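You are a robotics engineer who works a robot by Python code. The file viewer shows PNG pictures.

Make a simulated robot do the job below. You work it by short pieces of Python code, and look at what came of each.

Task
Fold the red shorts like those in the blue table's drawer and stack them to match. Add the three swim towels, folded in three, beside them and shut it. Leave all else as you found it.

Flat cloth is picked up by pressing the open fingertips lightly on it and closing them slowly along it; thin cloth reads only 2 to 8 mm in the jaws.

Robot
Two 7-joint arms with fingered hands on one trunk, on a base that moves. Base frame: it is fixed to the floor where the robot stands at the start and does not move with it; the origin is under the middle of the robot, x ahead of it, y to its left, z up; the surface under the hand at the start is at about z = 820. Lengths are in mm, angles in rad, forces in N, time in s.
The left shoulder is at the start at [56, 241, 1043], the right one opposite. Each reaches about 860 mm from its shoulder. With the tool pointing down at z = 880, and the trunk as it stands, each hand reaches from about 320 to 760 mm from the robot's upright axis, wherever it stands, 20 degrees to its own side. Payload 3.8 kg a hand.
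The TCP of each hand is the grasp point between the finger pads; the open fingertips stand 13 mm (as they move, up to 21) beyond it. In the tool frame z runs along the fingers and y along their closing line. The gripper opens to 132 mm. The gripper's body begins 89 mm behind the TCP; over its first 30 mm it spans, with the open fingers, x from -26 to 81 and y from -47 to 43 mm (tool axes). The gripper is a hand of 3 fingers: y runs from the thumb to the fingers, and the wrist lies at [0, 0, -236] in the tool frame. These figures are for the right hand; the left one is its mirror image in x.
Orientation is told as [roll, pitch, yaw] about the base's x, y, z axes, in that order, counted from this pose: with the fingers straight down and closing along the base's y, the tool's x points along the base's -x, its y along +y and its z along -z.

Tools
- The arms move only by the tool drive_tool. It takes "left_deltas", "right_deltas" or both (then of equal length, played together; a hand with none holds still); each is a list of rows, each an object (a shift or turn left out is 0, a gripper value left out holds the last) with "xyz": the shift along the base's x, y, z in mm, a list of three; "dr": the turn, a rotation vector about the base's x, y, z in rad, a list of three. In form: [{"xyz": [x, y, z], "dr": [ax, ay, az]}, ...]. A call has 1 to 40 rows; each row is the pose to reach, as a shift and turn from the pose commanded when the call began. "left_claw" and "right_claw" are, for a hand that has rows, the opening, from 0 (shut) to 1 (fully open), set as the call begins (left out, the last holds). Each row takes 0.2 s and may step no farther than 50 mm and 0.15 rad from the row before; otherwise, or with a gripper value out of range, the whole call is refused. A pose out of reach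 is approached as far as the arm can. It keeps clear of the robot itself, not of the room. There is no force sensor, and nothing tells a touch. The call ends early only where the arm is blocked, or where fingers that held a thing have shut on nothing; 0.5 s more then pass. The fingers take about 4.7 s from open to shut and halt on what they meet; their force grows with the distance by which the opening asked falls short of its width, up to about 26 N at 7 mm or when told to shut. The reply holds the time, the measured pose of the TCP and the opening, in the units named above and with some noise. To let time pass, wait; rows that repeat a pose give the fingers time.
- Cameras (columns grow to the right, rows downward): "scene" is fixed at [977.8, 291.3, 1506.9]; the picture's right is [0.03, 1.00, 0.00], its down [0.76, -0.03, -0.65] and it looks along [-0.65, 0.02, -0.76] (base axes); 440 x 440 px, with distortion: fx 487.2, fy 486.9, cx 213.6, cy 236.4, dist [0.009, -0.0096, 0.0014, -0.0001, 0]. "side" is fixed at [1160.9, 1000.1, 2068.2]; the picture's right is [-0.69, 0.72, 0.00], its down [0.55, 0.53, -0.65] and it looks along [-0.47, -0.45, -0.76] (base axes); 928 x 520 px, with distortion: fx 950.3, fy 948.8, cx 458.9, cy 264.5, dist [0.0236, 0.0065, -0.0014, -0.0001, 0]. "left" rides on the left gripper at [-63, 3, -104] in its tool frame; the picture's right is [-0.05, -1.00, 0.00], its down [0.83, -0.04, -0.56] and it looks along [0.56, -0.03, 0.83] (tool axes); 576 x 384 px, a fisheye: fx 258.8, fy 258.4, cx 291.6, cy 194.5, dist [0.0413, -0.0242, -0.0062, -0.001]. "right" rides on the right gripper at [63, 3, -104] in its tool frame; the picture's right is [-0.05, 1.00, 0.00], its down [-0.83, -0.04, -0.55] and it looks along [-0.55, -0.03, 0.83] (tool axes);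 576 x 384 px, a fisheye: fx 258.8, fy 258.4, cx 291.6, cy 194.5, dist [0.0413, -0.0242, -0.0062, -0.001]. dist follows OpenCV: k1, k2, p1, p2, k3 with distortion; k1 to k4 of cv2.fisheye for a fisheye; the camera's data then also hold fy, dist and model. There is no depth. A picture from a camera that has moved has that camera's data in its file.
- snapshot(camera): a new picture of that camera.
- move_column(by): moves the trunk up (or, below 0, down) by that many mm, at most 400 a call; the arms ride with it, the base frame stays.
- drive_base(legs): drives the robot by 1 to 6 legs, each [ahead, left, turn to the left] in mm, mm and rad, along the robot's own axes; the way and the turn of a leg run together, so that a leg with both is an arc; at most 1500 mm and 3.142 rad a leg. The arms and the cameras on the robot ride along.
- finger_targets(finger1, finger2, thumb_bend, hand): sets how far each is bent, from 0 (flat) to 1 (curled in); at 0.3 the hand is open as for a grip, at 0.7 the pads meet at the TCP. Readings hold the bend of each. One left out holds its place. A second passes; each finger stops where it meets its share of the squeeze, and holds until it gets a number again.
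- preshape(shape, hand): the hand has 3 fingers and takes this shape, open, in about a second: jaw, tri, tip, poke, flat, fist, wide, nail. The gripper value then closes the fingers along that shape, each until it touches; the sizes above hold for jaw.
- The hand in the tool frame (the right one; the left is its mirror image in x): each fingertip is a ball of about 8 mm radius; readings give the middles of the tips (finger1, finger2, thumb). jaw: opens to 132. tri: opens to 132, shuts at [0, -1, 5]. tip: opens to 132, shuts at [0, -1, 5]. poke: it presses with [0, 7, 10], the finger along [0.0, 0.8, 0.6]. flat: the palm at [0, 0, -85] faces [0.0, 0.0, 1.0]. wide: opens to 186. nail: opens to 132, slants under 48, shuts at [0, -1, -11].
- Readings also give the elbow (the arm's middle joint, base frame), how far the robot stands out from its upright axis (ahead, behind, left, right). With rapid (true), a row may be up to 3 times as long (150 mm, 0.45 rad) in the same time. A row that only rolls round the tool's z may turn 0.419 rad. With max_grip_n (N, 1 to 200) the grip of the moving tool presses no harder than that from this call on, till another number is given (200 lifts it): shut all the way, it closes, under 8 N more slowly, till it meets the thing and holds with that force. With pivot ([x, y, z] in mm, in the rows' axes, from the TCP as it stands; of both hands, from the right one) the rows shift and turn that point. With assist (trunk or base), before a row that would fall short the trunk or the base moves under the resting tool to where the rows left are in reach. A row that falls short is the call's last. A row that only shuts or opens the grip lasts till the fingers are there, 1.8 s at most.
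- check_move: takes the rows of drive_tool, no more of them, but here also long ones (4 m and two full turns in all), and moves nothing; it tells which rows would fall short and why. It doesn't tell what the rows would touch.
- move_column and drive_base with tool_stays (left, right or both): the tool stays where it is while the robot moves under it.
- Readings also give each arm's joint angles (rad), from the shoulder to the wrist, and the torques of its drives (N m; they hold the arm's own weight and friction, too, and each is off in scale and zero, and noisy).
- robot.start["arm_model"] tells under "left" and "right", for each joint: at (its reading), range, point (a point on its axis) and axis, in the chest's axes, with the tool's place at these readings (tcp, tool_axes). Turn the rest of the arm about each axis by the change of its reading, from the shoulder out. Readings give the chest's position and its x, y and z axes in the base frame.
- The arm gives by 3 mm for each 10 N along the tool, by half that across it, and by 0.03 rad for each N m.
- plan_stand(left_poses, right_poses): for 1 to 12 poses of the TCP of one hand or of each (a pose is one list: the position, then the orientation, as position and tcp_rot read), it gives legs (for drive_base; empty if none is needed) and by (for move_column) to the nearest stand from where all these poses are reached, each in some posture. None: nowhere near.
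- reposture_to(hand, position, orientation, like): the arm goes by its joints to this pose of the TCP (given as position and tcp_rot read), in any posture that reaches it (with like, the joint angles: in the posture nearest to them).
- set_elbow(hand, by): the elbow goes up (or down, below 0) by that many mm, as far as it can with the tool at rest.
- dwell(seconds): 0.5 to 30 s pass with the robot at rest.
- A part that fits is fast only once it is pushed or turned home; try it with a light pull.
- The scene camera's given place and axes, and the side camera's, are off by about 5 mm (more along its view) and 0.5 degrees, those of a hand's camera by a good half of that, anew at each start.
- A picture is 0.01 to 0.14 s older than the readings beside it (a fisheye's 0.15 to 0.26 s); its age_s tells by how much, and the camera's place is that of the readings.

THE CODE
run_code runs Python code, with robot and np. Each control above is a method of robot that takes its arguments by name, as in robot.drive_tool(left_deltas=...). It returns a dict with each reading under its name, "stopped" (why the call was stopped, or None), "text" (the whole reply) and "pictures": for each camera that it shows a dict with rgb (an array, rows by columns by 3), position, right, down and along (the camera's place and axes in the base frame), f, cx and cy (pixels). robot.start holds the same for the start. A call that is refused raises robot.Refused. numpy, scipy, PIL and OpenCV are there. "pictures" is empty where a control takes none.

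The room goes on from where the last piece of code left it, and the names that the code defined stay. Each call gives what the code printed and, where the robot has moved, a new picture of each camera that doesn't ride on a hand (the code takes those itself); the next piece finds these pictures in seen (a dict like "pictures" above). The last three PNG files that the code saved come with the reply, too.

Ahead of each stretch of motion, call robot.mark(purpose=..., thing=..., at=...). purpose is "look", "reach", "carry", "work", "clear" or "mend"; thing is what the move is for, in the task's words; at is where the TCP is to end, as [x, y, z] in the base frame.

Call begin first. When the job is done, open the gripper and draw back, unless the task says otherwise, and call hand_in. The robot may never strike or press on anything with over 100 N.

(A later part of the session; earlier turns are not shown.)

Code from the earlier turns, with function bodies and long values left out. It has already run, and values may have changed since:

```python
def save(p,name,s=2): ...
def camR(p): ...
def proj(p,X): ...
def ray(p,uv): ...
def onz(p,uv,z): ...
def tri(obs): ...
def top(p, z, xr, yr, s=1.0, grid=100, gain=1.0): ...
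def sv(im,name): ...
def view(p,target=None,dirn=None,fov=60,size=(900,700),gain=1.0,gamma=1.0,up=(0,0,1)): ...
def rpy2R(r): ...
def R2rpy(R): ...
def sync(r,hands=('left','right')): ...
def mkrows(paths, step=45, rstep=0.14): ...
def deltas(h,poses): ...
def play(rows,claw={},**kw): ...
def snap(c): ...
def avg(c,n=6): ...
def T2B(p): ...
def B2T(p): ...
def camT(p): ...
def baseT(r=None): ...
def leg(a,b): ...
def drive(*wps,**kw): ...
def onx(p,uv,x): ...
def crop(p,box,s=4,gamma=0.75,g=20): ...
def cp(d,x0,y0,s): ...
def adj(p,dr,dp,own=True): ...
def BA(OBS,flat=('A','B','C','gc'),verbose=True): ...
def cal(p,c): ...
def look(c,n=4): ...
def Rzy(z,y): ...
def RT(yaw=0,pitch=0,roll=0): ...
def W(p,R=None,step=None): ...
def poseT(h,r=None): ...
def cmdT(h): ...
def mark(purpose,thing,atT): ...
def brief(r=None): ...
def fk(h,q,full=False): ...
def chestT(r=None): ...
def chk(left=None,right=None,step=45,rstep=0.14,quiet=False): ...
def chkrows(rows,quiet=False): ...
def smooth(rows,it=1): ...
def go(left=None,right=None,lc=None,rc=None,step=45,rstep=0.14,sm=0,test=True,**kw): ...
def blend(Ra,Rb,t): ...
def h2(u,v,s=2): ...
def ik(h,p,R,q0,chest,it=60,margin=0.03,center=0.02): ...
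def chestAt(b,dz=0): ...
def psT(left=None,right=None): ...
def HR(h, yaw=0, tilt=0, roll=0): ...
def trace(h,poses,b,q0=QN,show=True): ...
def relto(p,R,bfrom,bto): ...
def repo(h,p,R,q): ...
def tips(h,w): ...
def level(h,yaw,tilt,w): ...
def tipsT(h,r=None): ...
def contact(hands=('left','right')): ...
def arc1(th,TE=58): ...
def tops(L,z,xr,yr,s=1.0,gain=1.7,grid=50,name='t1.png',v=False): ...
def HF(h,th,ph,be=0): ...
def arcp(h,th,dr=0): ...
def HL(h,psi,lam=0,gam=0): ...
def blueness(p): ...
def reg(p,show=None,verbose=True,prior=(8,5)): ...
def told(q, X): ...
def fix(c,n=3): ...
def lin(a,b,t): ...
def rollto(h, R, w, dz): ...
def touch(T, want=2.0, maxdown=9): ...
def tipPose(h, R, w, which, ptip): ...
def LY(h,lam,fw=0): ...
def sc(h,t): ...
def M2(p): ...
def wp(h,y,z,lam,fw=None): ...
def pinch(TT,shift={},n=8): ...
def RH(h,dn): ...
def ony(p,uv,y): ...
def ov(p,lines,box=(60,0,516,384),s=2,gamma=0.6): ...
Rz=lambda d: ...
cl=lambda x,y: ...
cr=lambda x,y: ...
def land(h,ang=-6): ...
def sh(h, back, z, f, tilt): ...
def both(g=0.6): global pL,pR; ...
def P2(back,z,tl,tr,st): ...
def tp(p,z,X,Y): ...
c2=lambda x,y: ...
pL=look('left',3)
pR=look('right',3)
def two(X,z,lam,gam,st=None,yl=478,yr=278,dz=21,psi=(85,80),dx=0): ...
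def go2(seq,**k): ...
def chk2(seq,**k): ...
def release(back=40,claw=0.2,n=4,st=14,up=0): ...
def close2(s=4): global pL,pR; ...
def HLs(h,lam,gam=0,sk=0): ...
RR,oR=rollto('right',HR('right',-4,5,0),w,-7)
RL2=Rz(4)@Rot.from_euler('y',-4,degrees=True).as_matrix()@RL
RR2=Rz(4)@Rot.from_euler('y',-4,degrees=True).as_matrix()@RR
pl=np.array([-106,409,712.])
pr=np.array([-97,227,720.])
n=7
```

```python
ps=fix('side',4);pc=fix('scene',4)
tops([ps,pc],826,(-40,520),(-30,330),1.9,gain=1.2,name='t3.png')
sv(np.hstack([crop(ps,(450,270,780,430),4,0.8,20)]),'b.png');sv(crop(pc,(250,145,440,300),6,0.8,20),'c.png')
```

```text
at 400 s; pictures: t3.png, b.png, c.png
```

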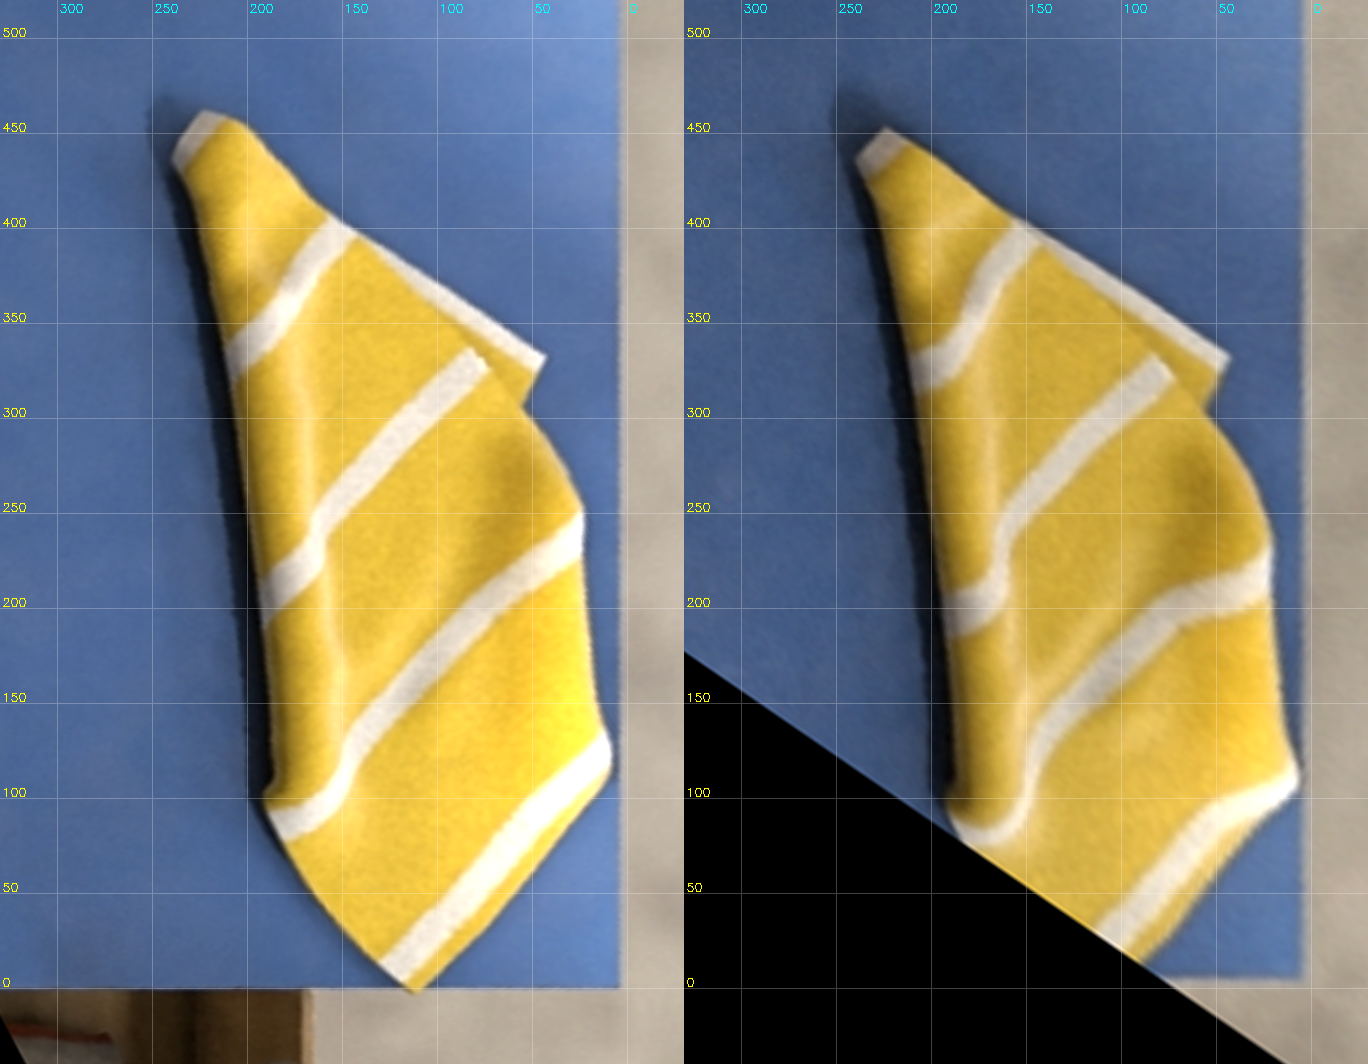

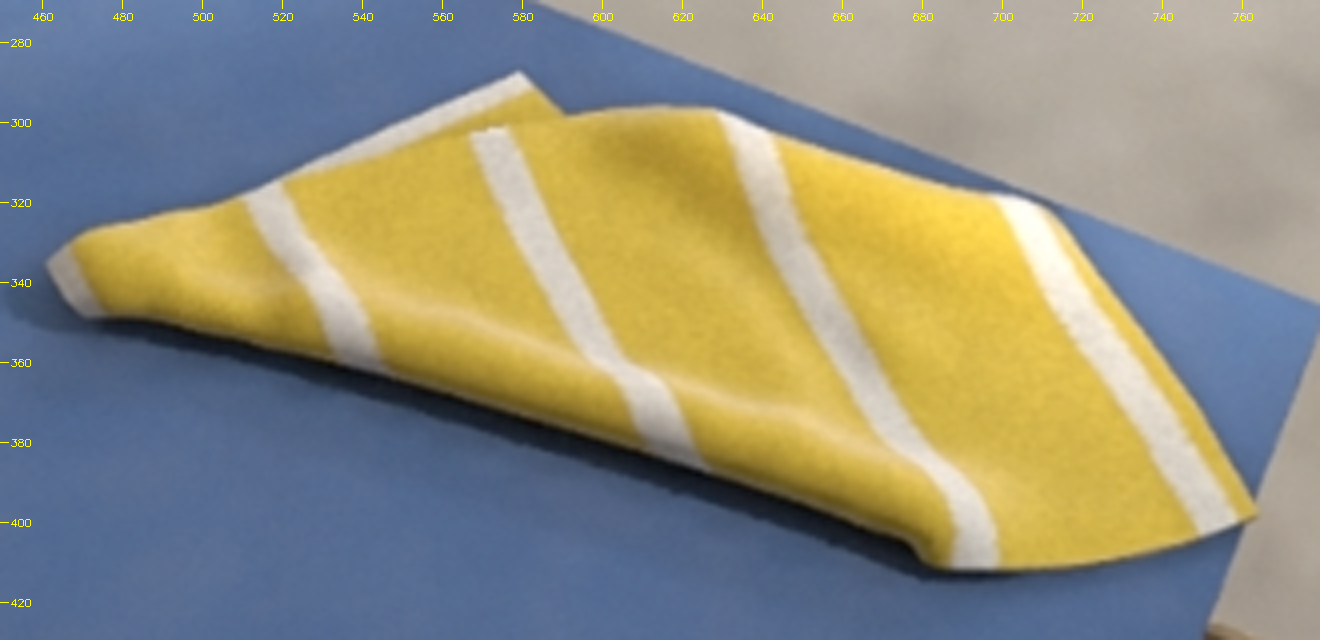

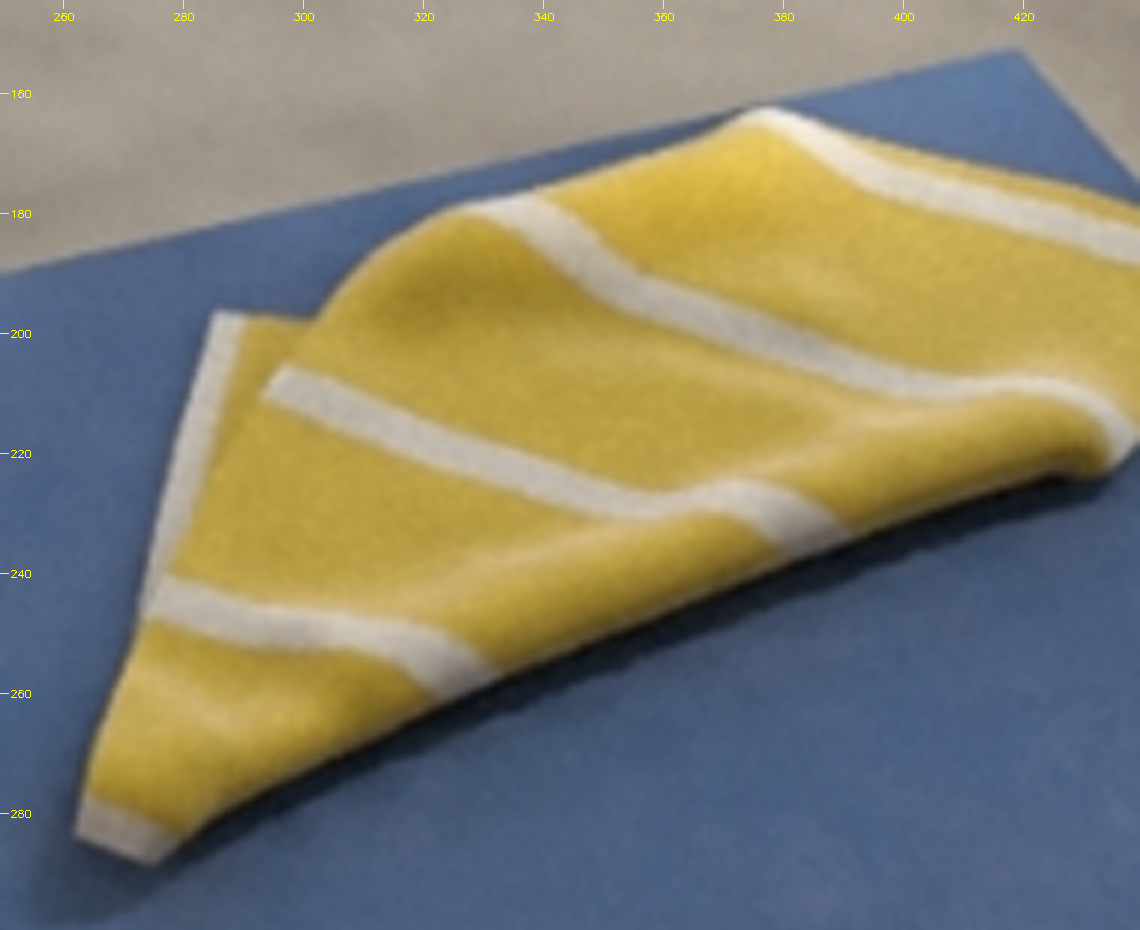

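```python
w=42
RA,oA=rollto('left',HR('left',-42,10,0),w,3)
pA=np.array([31,98,815-oA.min()]);print(pA,oA)
L=[W(pl+[0,21,25],RL2,10),W(pl+[0,21,110],RL2,35),W([-85,400,900],RL2,45),W([-10,200,930],RA,45),W(pA+[-4,6,50],RA,30)]
RW=HL('right',45,30,30)
Rr=[W(pr+[0,-21,22],RR2,8),W(pr+[4,-21,110],RR,35),W([-70,160,910],RR,45),W([-40,-20,960],HL('right',25,15,30),45),W([-40,-90,980],RW,30)]
print(chk(left=L+[W(pA,RA)],right=Rr+[Rr[-1]]))
```

```text
[ 31.          98.         830.05302184] [ -7.88546558 -12.05302184 -15.05302184]
21 rows: every row is in reach
True
at 400 s; pictures: scene, side
```

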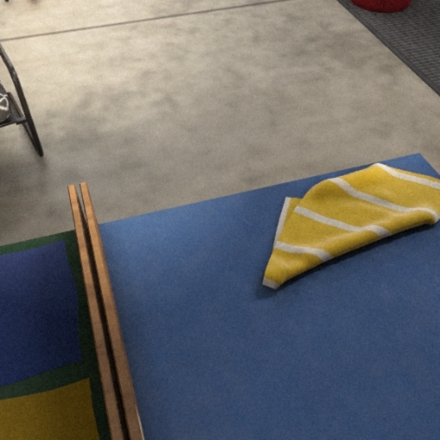

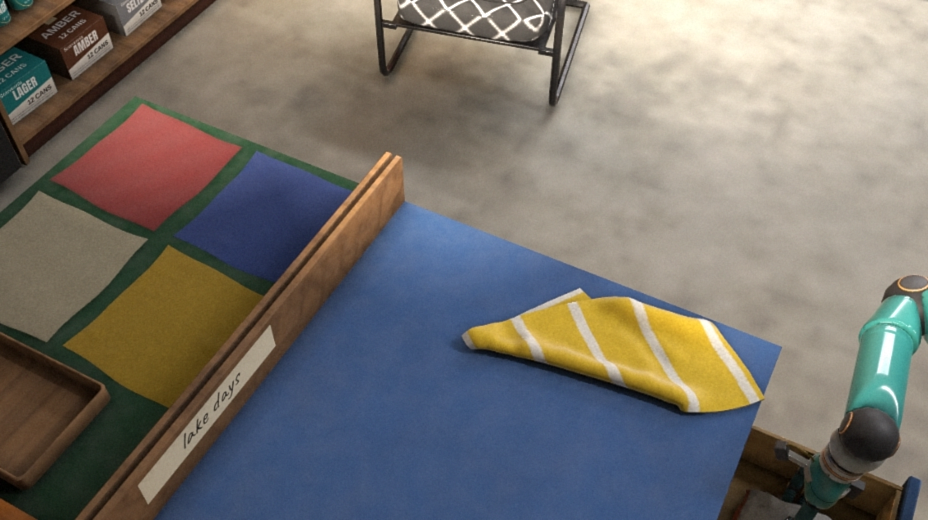

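```python
mark('clear','white swim towel',[-85,400,900])
go(left=L[:3],right=Rr[:3],sm=1)
pL0=look('left');pR0=look('right')
sv(np.hstack([crop(pL0,(60,0,516,384),2,0.7,40),crop(pR0,(60,0,516,384),2,0.7,40)]),'b.png')
mark('reach','yellow swim towel',pA)
go(left=L[3:],right=Rr[3:],lc=w/132,rc=0.4,sm=1)
brief();both(0.9)
tops([pL],817,(-40,200),(-20,240),3.5,gain=1.2,name='t1.png')
```

```text
t 404.7 stopped None baseT [-4.61082e+02  3.43124e+02  1.00000e-03] trunk [-343.0, 138.0] out [540.0, 280.0, 320.0, 580.0]
left [ 27.  103.9 880.5] z [ 0.2  -0.03 -0.98] y [0.65 0.75 0.11] w 43.1 bend [0.57, 0.57, 0.57] q [2.426, 0.038, -1.487, 0.944, -1.426, 1.435, -0.878] elb [ -99.  401. 1123.]
right [-38.2 -91.  978.9] z [ 0.44  0.25 -0.87] y [ 0.68 -0.72  0.13] w 52.3 bend [0.54, 0.54, 0.54] q [1.566, 2.41, -1.061, 2.066, -0.834, 0.991, -2.295] elb [-439. -165. 1198.]
at 405 s; pictures: scene, side, b.png, a.png, t1.png
```

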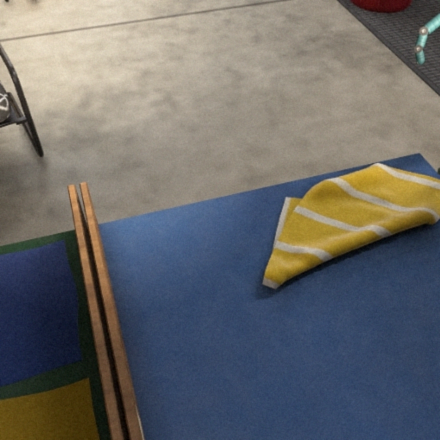

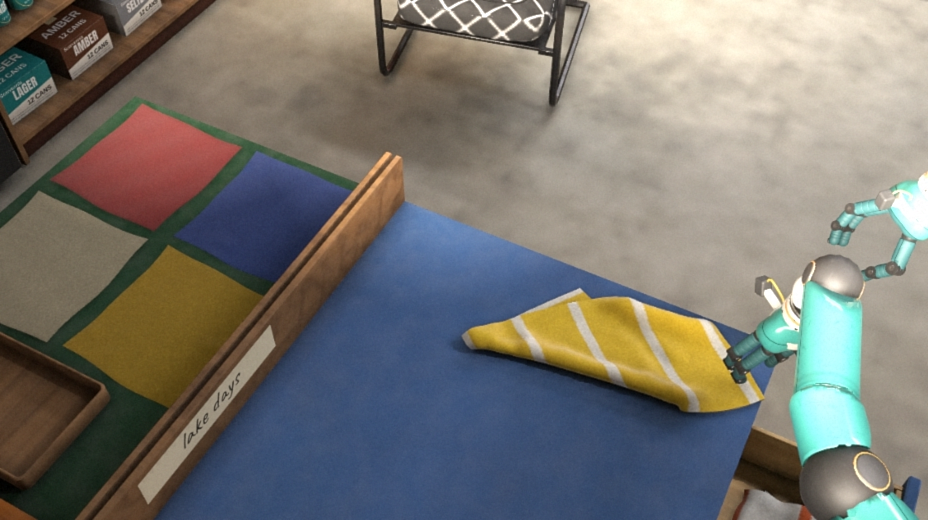

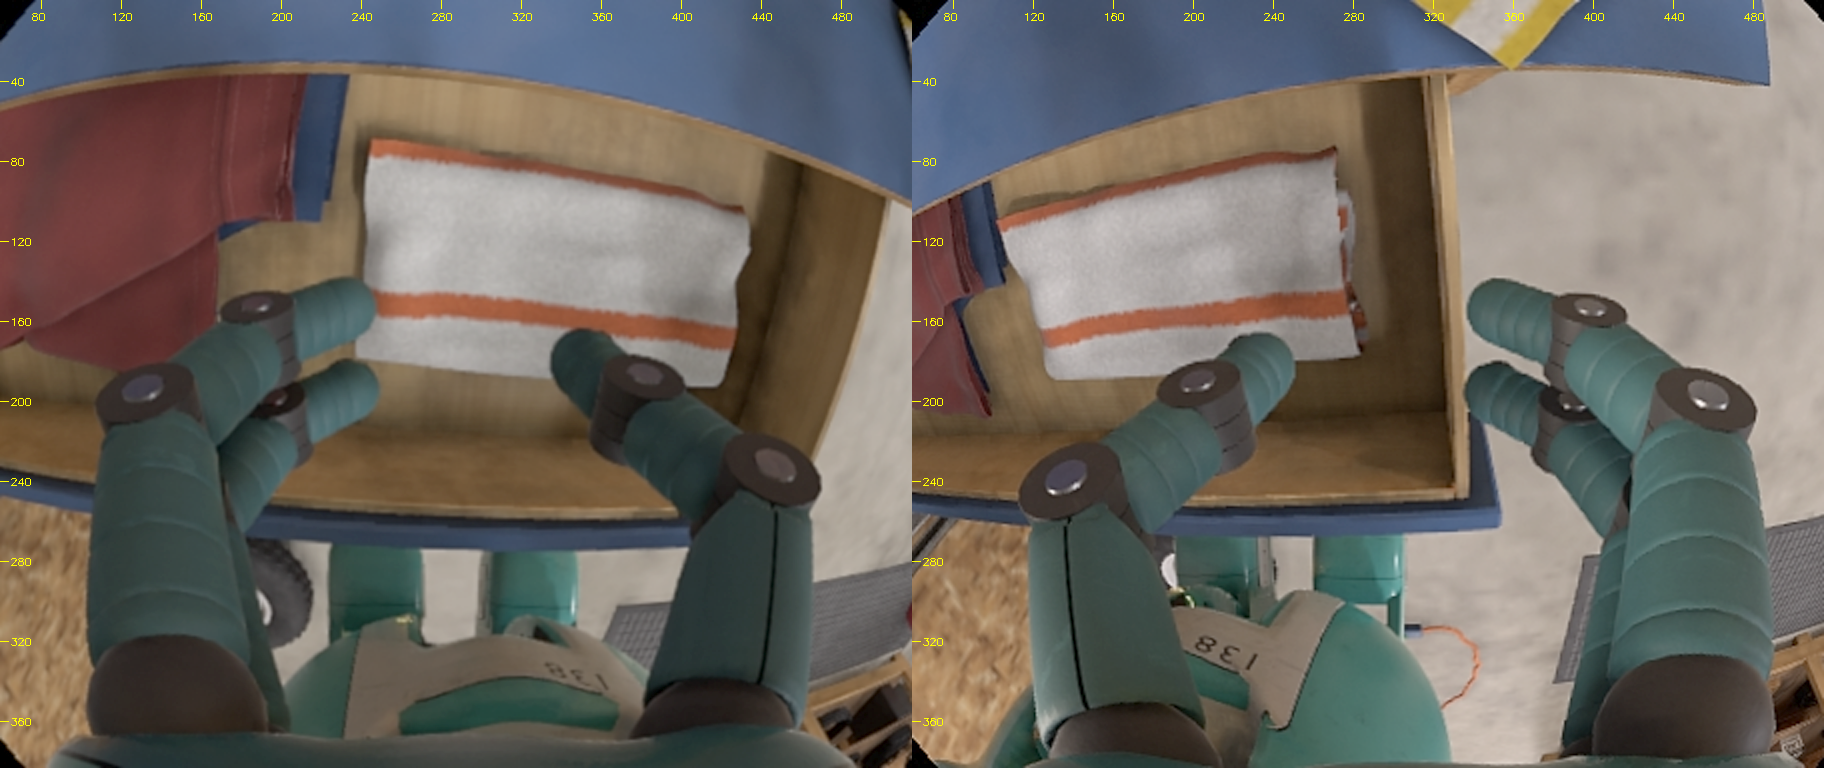

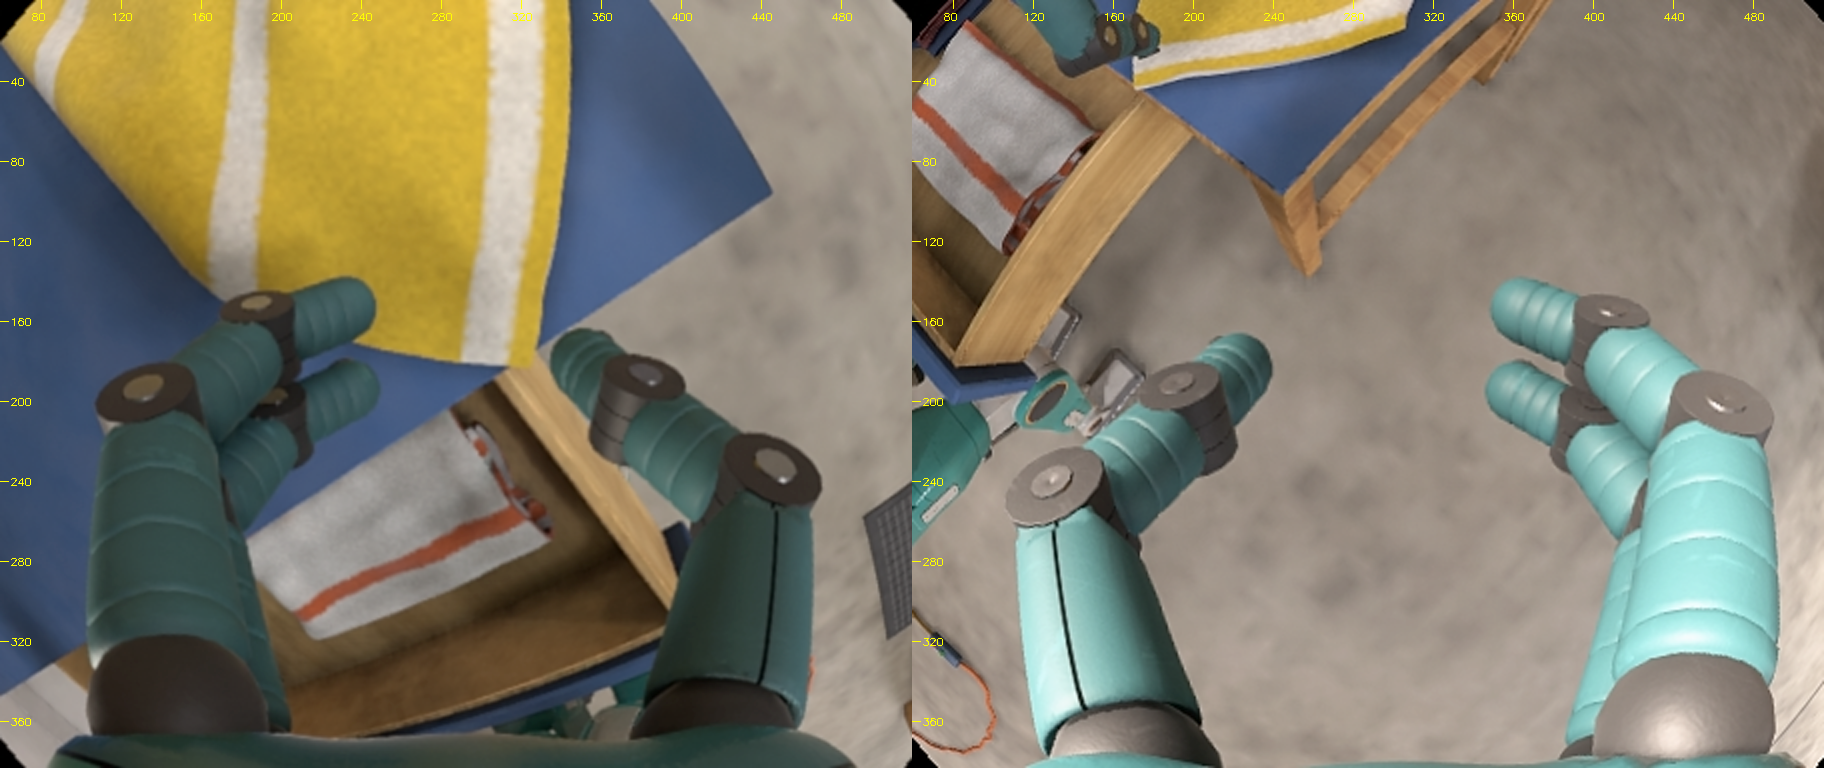

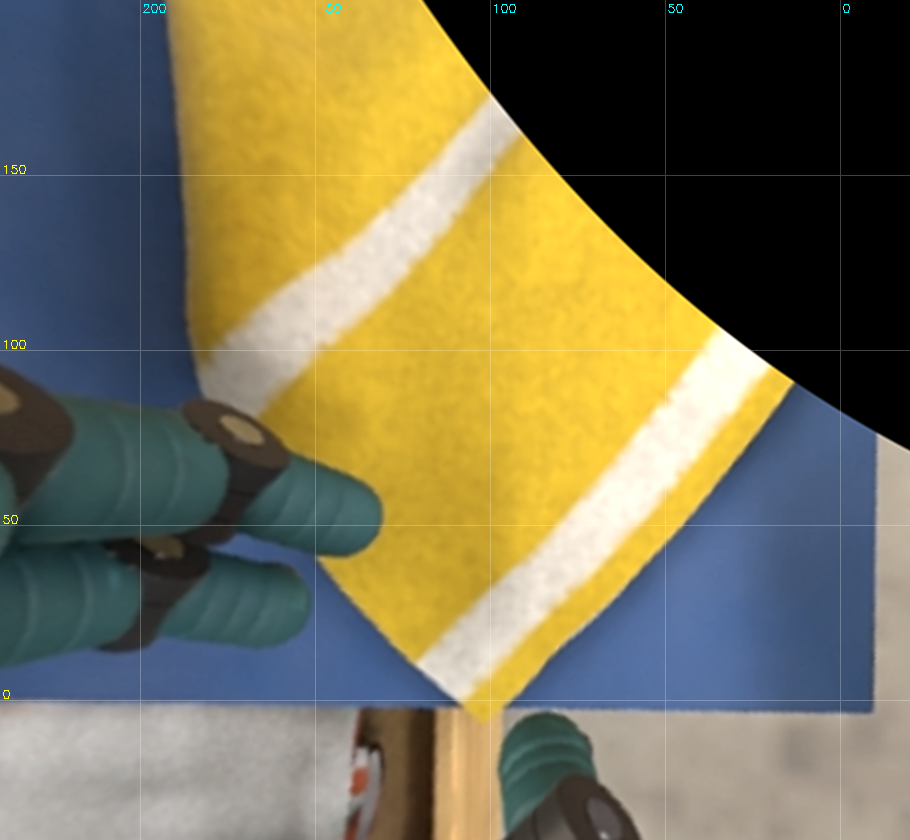

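```python
RA,oA=rollto('left',HR('left',-44,9,0),w,2.5)
TT={'left':[np.array([27,97,814.5-oA.min()]),RA]}
print(TT['left'][0]+tips('left',w)@RA.T)
go(left=[W(TT['left'][0]+[0,0,12],RA,20),W(*TT['left'],7)])
touch(TT)
p1=look('left')
pinch(TT,{'left':[2,2,0]},n=9)
mark('work','yellow swim towel',[40,130,880])
go(left=[W(TT['left'][0]+[3,4,14],RA,8),W(TT['left'][0]+[14,26,55],RA,22)])
brief();pL=look('left')
sv(np.hstack([crop(p1,(60,0,516,384),2,0.9,40),crop(pL,(60,0,516,384),2,0.9,40)]),'a.png')
```

```text
[[ 55.48124535 108.90019461 828.75442716]
 [ 38.42964054 125.36673797 825.        ]
 [  7.27574648  75.04591837 822.5       ]]
{'left': (array([ 27. ,  97. , 829.2]), np.float64(1.9))}
t 411.6 stopped None baseT [-4.61082e+02  3.43124e+02  1.00000e-03] trunk [-343.0, 138.0] out [550.0, 280.0, 310.0, 580.0]
left [ 41.5 123.1 885. ] z [ 0.18 -0.04 -0.98] y [0.68 0.73 0.09] w 0.0 bend [0.71, 0.71, 0.7] q [2.407, 0.105, -1.475, 0.984, -1.422, 1.438, -0.939] elb [ -87.  420. 1124.]
right [-38.7 -90.6 979.4] z [ 0.43  0.25 -0.87] y [ 0.68 -0.73  0.13] w 52.3 bend [0.54, 0.54, 0.54] q [1.566, 2.412, -1.061, 2.068, -0.831, 0.991, -2.293] elb [-440. -165. 1198.]
at 412 s; pictures: scene, side, a.png
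```

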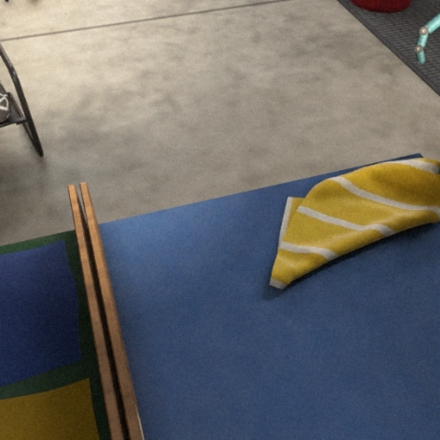

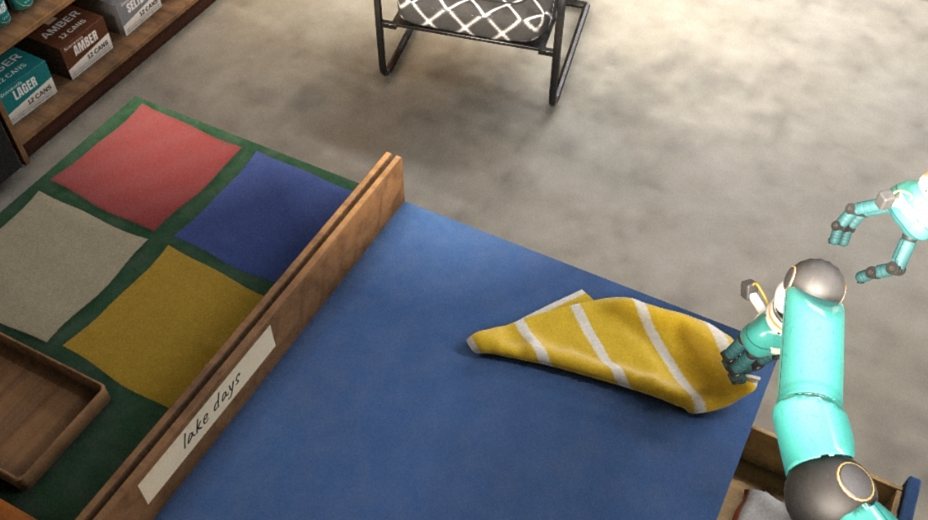

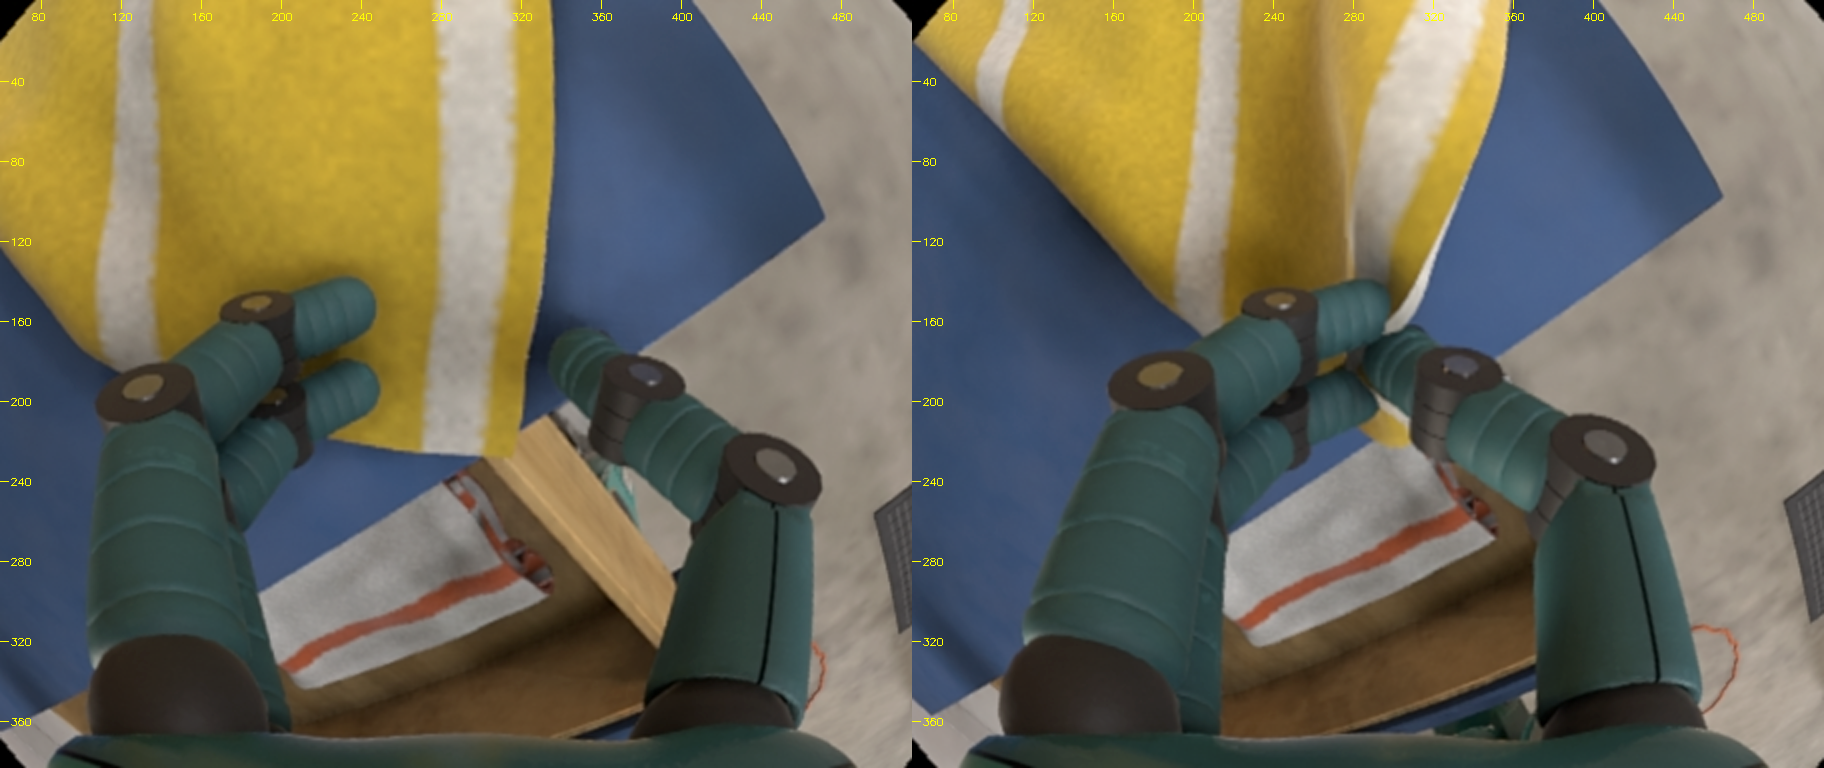

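```python
RLh=HL('left',80,25,35)
L=[W([70,190,960],HL('left',55,14,35),28),W([95,290,1050],HL('left',72,22,35),30),W([100,370,1120],RLh,28)]
RRv=HL('right',75,55,55)
Rr=[W([-40,-70,985],HL('right',50,35,35)),W([-20,-10,985],HL('right',65,48,48)),W([10,40,980],RRv)]
print(chk(left=L,right=Rr))
print(RRv.round(2))
```

```text
13 rows: every row is in reach
True
[[ 0.03  0.88  0.47]
 [ 0.64 -0.38  0.67]
 [ 0.77  0.28 -0.57]]
at 412 s; pictures: scene, side
```

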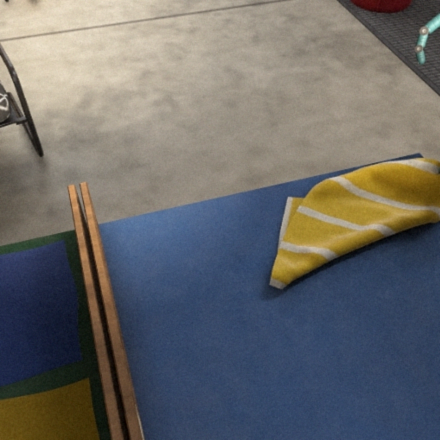

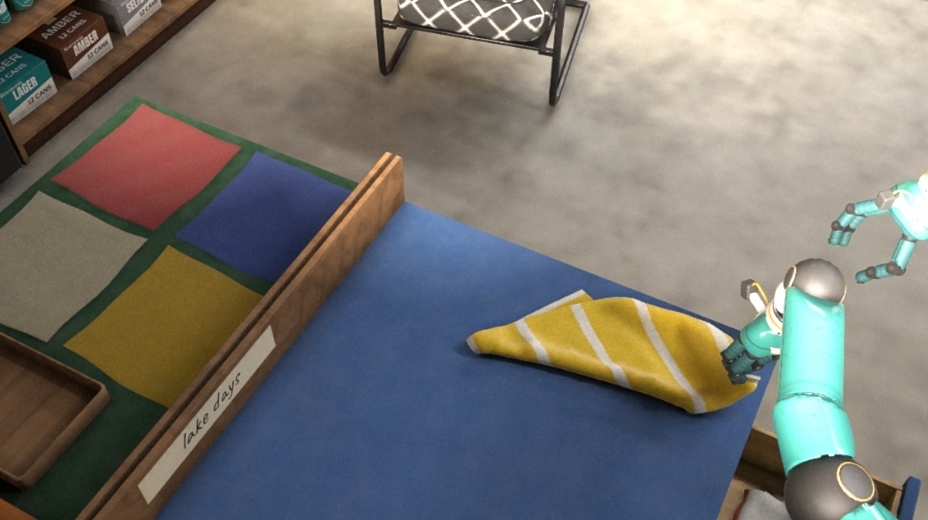

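```python
RRv=HL('right',70,70,55)
Rr=[W([-40,-70,985],HL('right',50,42,38)),W([-20,-10,985],HL('right',62,58,48)),W([0,50,980],RRv)]
mark('work','yellow swim towel',[100,370,1120])
go(left=L,right=Rr,sm=1)
brief();both(0.9);pR1=pR
```

```text
t 414.7 stopped None baseT [-4.61082e+02  3.43124e+02  1.00000e-03] trunk [-343.0, 138.0] out [590.0, 280.0, 400.0, 610.0]
left [ 100.7  370.  1121.1] z [ 0.35 -0.24 -0.91] y [0.93 0.21 0.3 ] w 0.0 bend [0.72, 0.72, 0.71] q [2.52, 0.955, -1.241, 1.496, -1.326, 1.569, -1.791] elb [-100.  675. 1218.]
right [  1.1  49.4 979.4] z [ 0.54  0.77 -0.34] y [ 0.84 -0.48  0.24] w 52.3 bend [0.54, 0.54, 0.54] q [2.56, 2.323, -2.112, 2.176, -0.494, 0.668, -3.005] elb [-415. -207. 1073.]
at 416 s; pictures: scene, side, a.png
```

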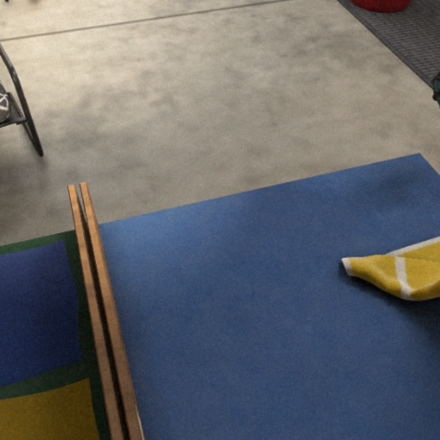

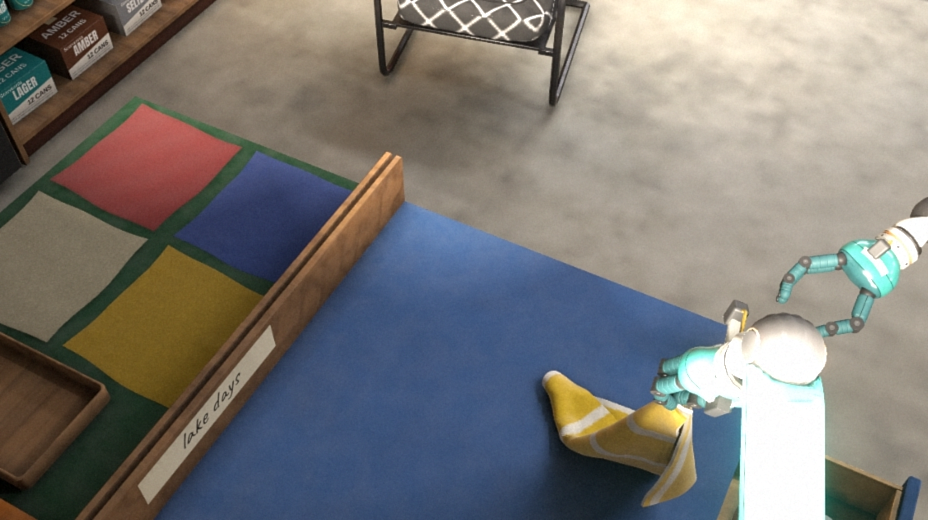

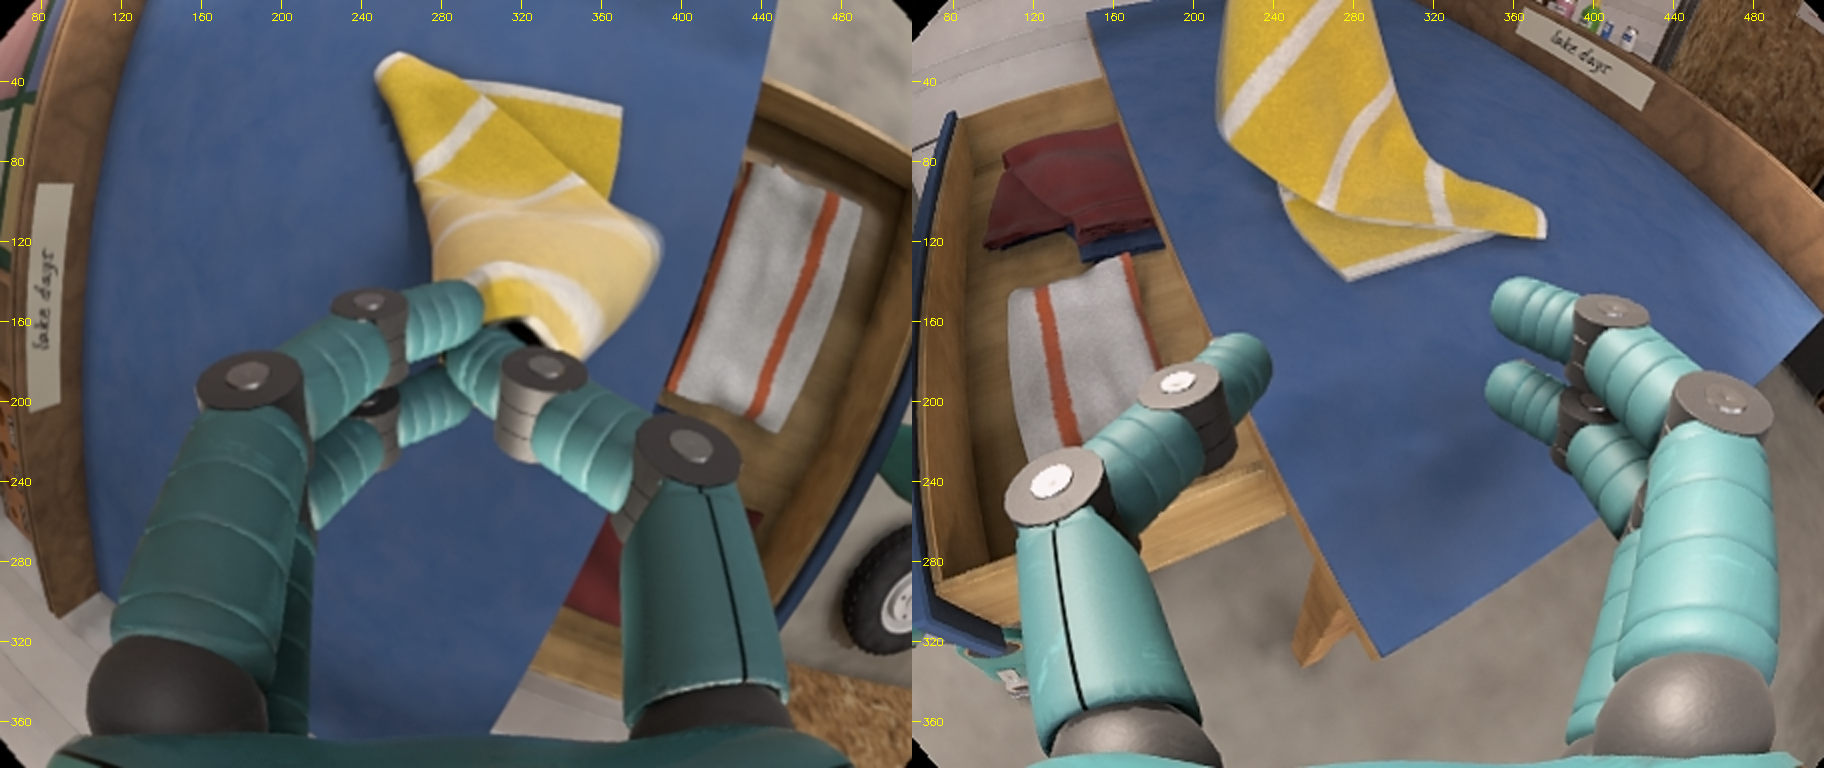

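```python
ps=fix('side',4)
sv(crop(ps,(520,340,760,520),5,0.8,20),'b.png')
for z in (880,900,920,940,960,980): 
    b=onz(ps,[(645,504)],z)[0];print(b.round(),np.linalg.norm(b-[105,377,1122]).round())
print('D',onz(pL,cl(622,106),816),onz(pR,cr(1350,280),826))
print('C',tri([(pL,cl(398,53)),(pR,cr(1546,236))]))
print(ps['position'])
```

```text
[ 93. 391. 880.] 243.0
[ 92. 402. 900.] 224.0
[ 92. 412. 920.] 205.0
[ 91. 423. 940.] 188.0
[ 90. 433. 960.] 172.0
[ 89. 444. 980.] 158.0
D [[ 98.76299092 214.32154532 816.        ]] [[113.37444323 215.16984001 826.        ]]
C (array([295.81567222, 207.22658202, 834.38750575]), [8.16692690250553, 8.166926902505526])
[  43.27410187 1023.51576057 2070.9885855 ]
at 418 s; pictures: b.png
```

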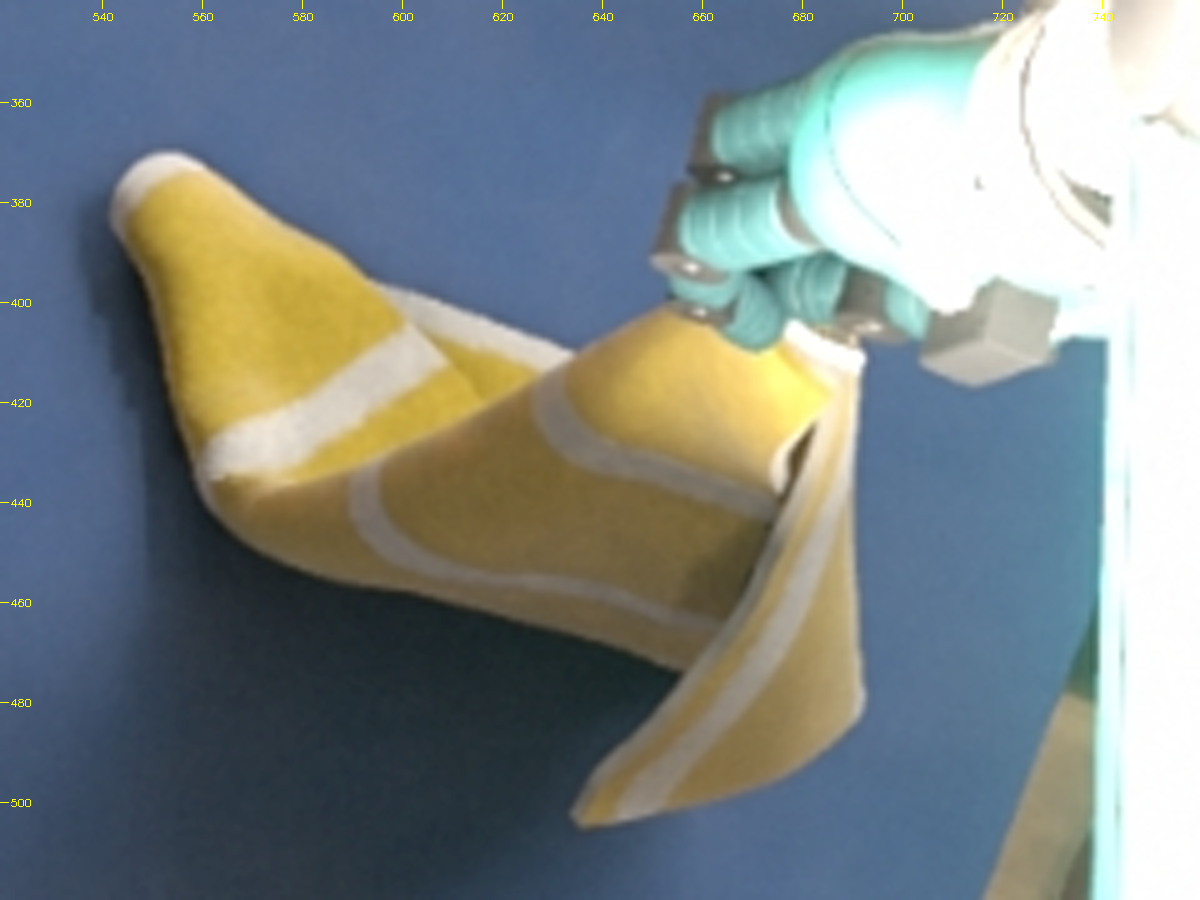

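```python
pL=look('left',3);pR=look('right',3)
tops([pL,ps],822,(50,350),(150,400),3.2,gain=1.2,name='t1.png')
sv(np.hstack([crop(pR,(240,60,400,160),6,0.8,20),crop(pL,(230,15,390,115),6,0.8,20)]),'b.png')
```

```text
at 418 s; pictures: t1.png, b.png
```

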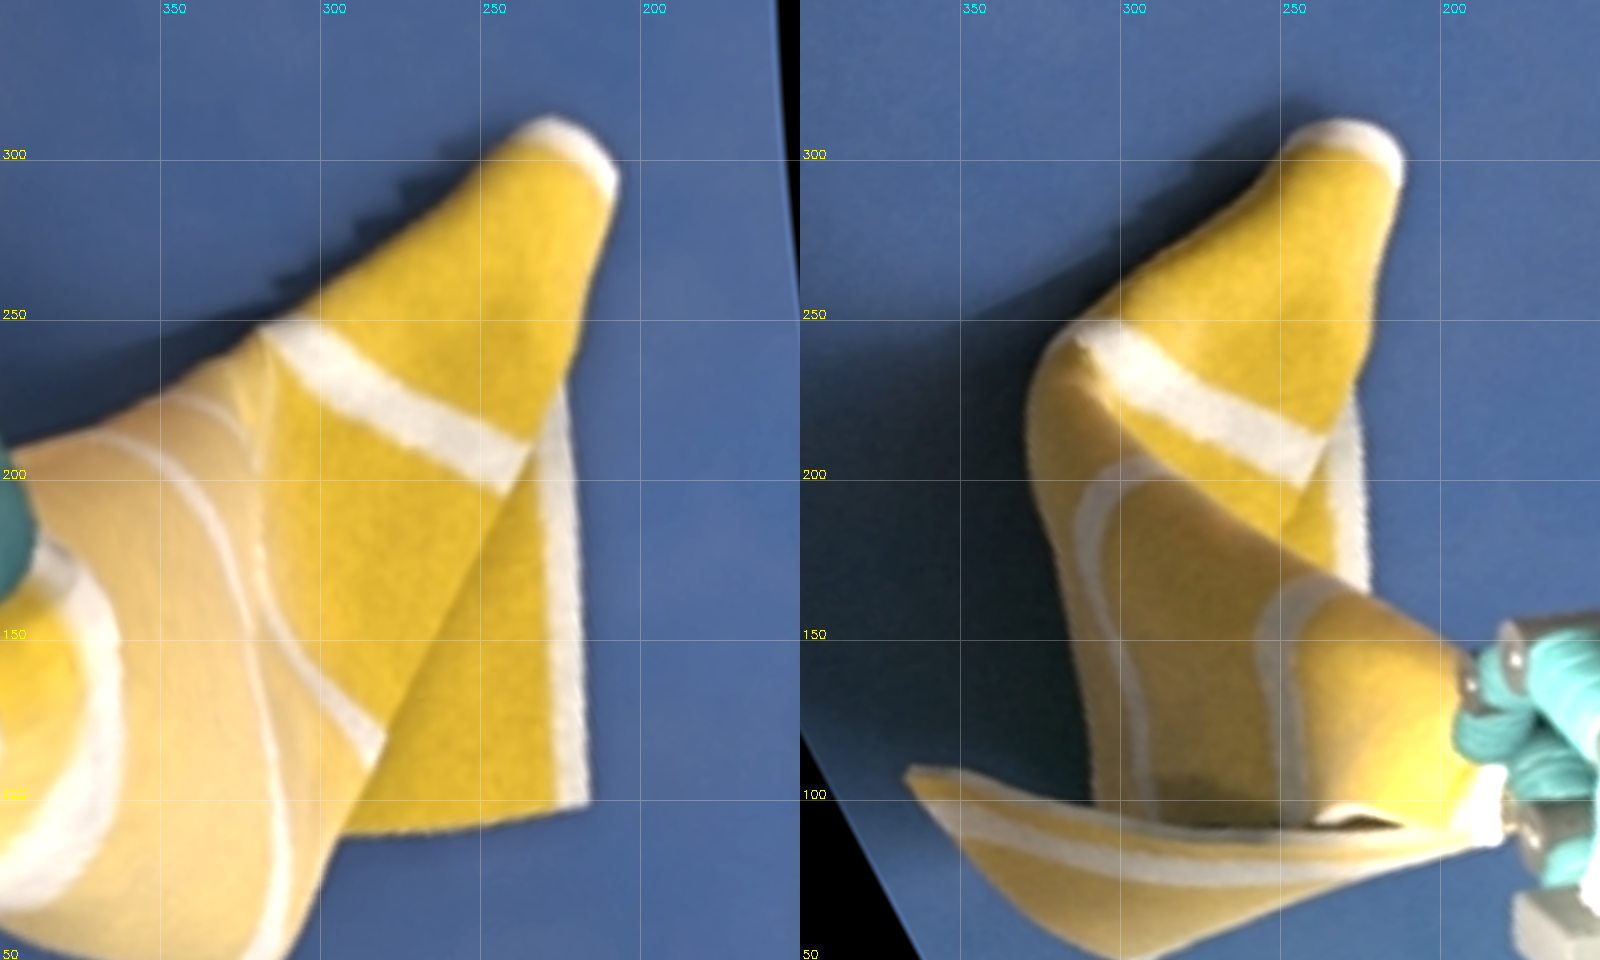

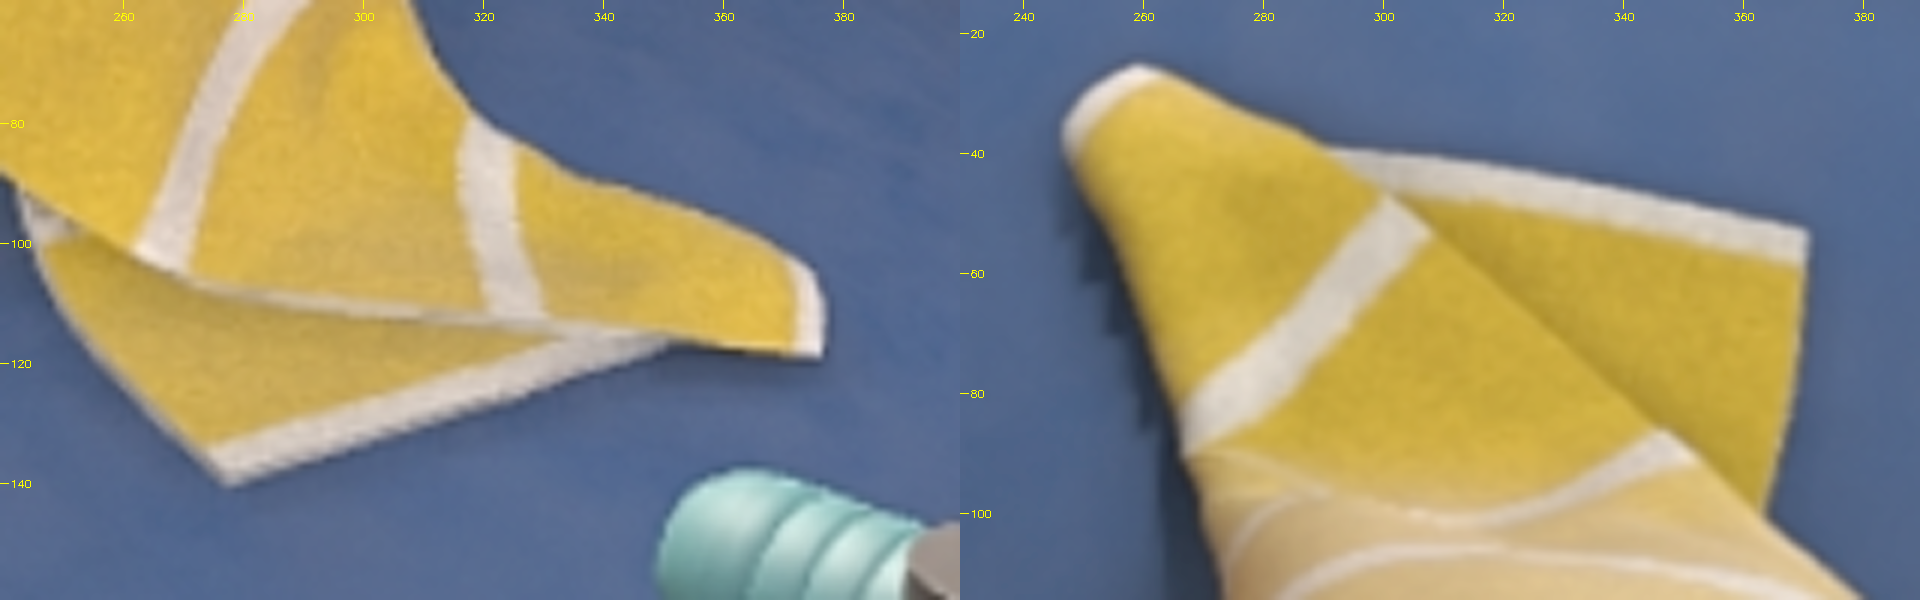

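```python
L=[W([180,410,1122],HL('left',75,32,25),30),W([265,470,1115],HL('left',70,40,10),30)]
Rr=[W([70,70,975],HL('right',76,52,48)),W([150,110,965],HL('right',82,32,35))]
print(chk(left=L,right=Rr))
mark('work','yellow swim towel',[265,470,1115])
go(left=L,right=Rr,sm=1)
brief();both(0.9)
```

```text
7 rows: every row is in reach
True
t 420.1 stopped None baseT [-4.61055e+02  3.43220e+02  1.00000e-03] trunk [-343.0, 138.0] out [740.0, 280.0, 410.0, 560.0]
left [ 266.4  470.2 1114.9] z [ 0.63 -0.11 -0.77] y [0.74 0.38 0.56] w 0.0 bend [0.72, 0.72, 0.71] q [2.429, 0.979, -1.349, 1.227, -1.658, 1.333, -1.967] elb [ -90.  687. 1192.]
right [151.9 110.1 964. ] z [ 0.43  0.3  -0.85] y [ 0.9  -0.2   0.39] w 52.3 bend [0.54, 0.54, 0.54] q [2.429, 1.522, -1.754, 1.798, -1.293, 0.972, -2.25] elb [-190. -139. 1170.]
at 421 s; pictures: scene, side, a.png
```

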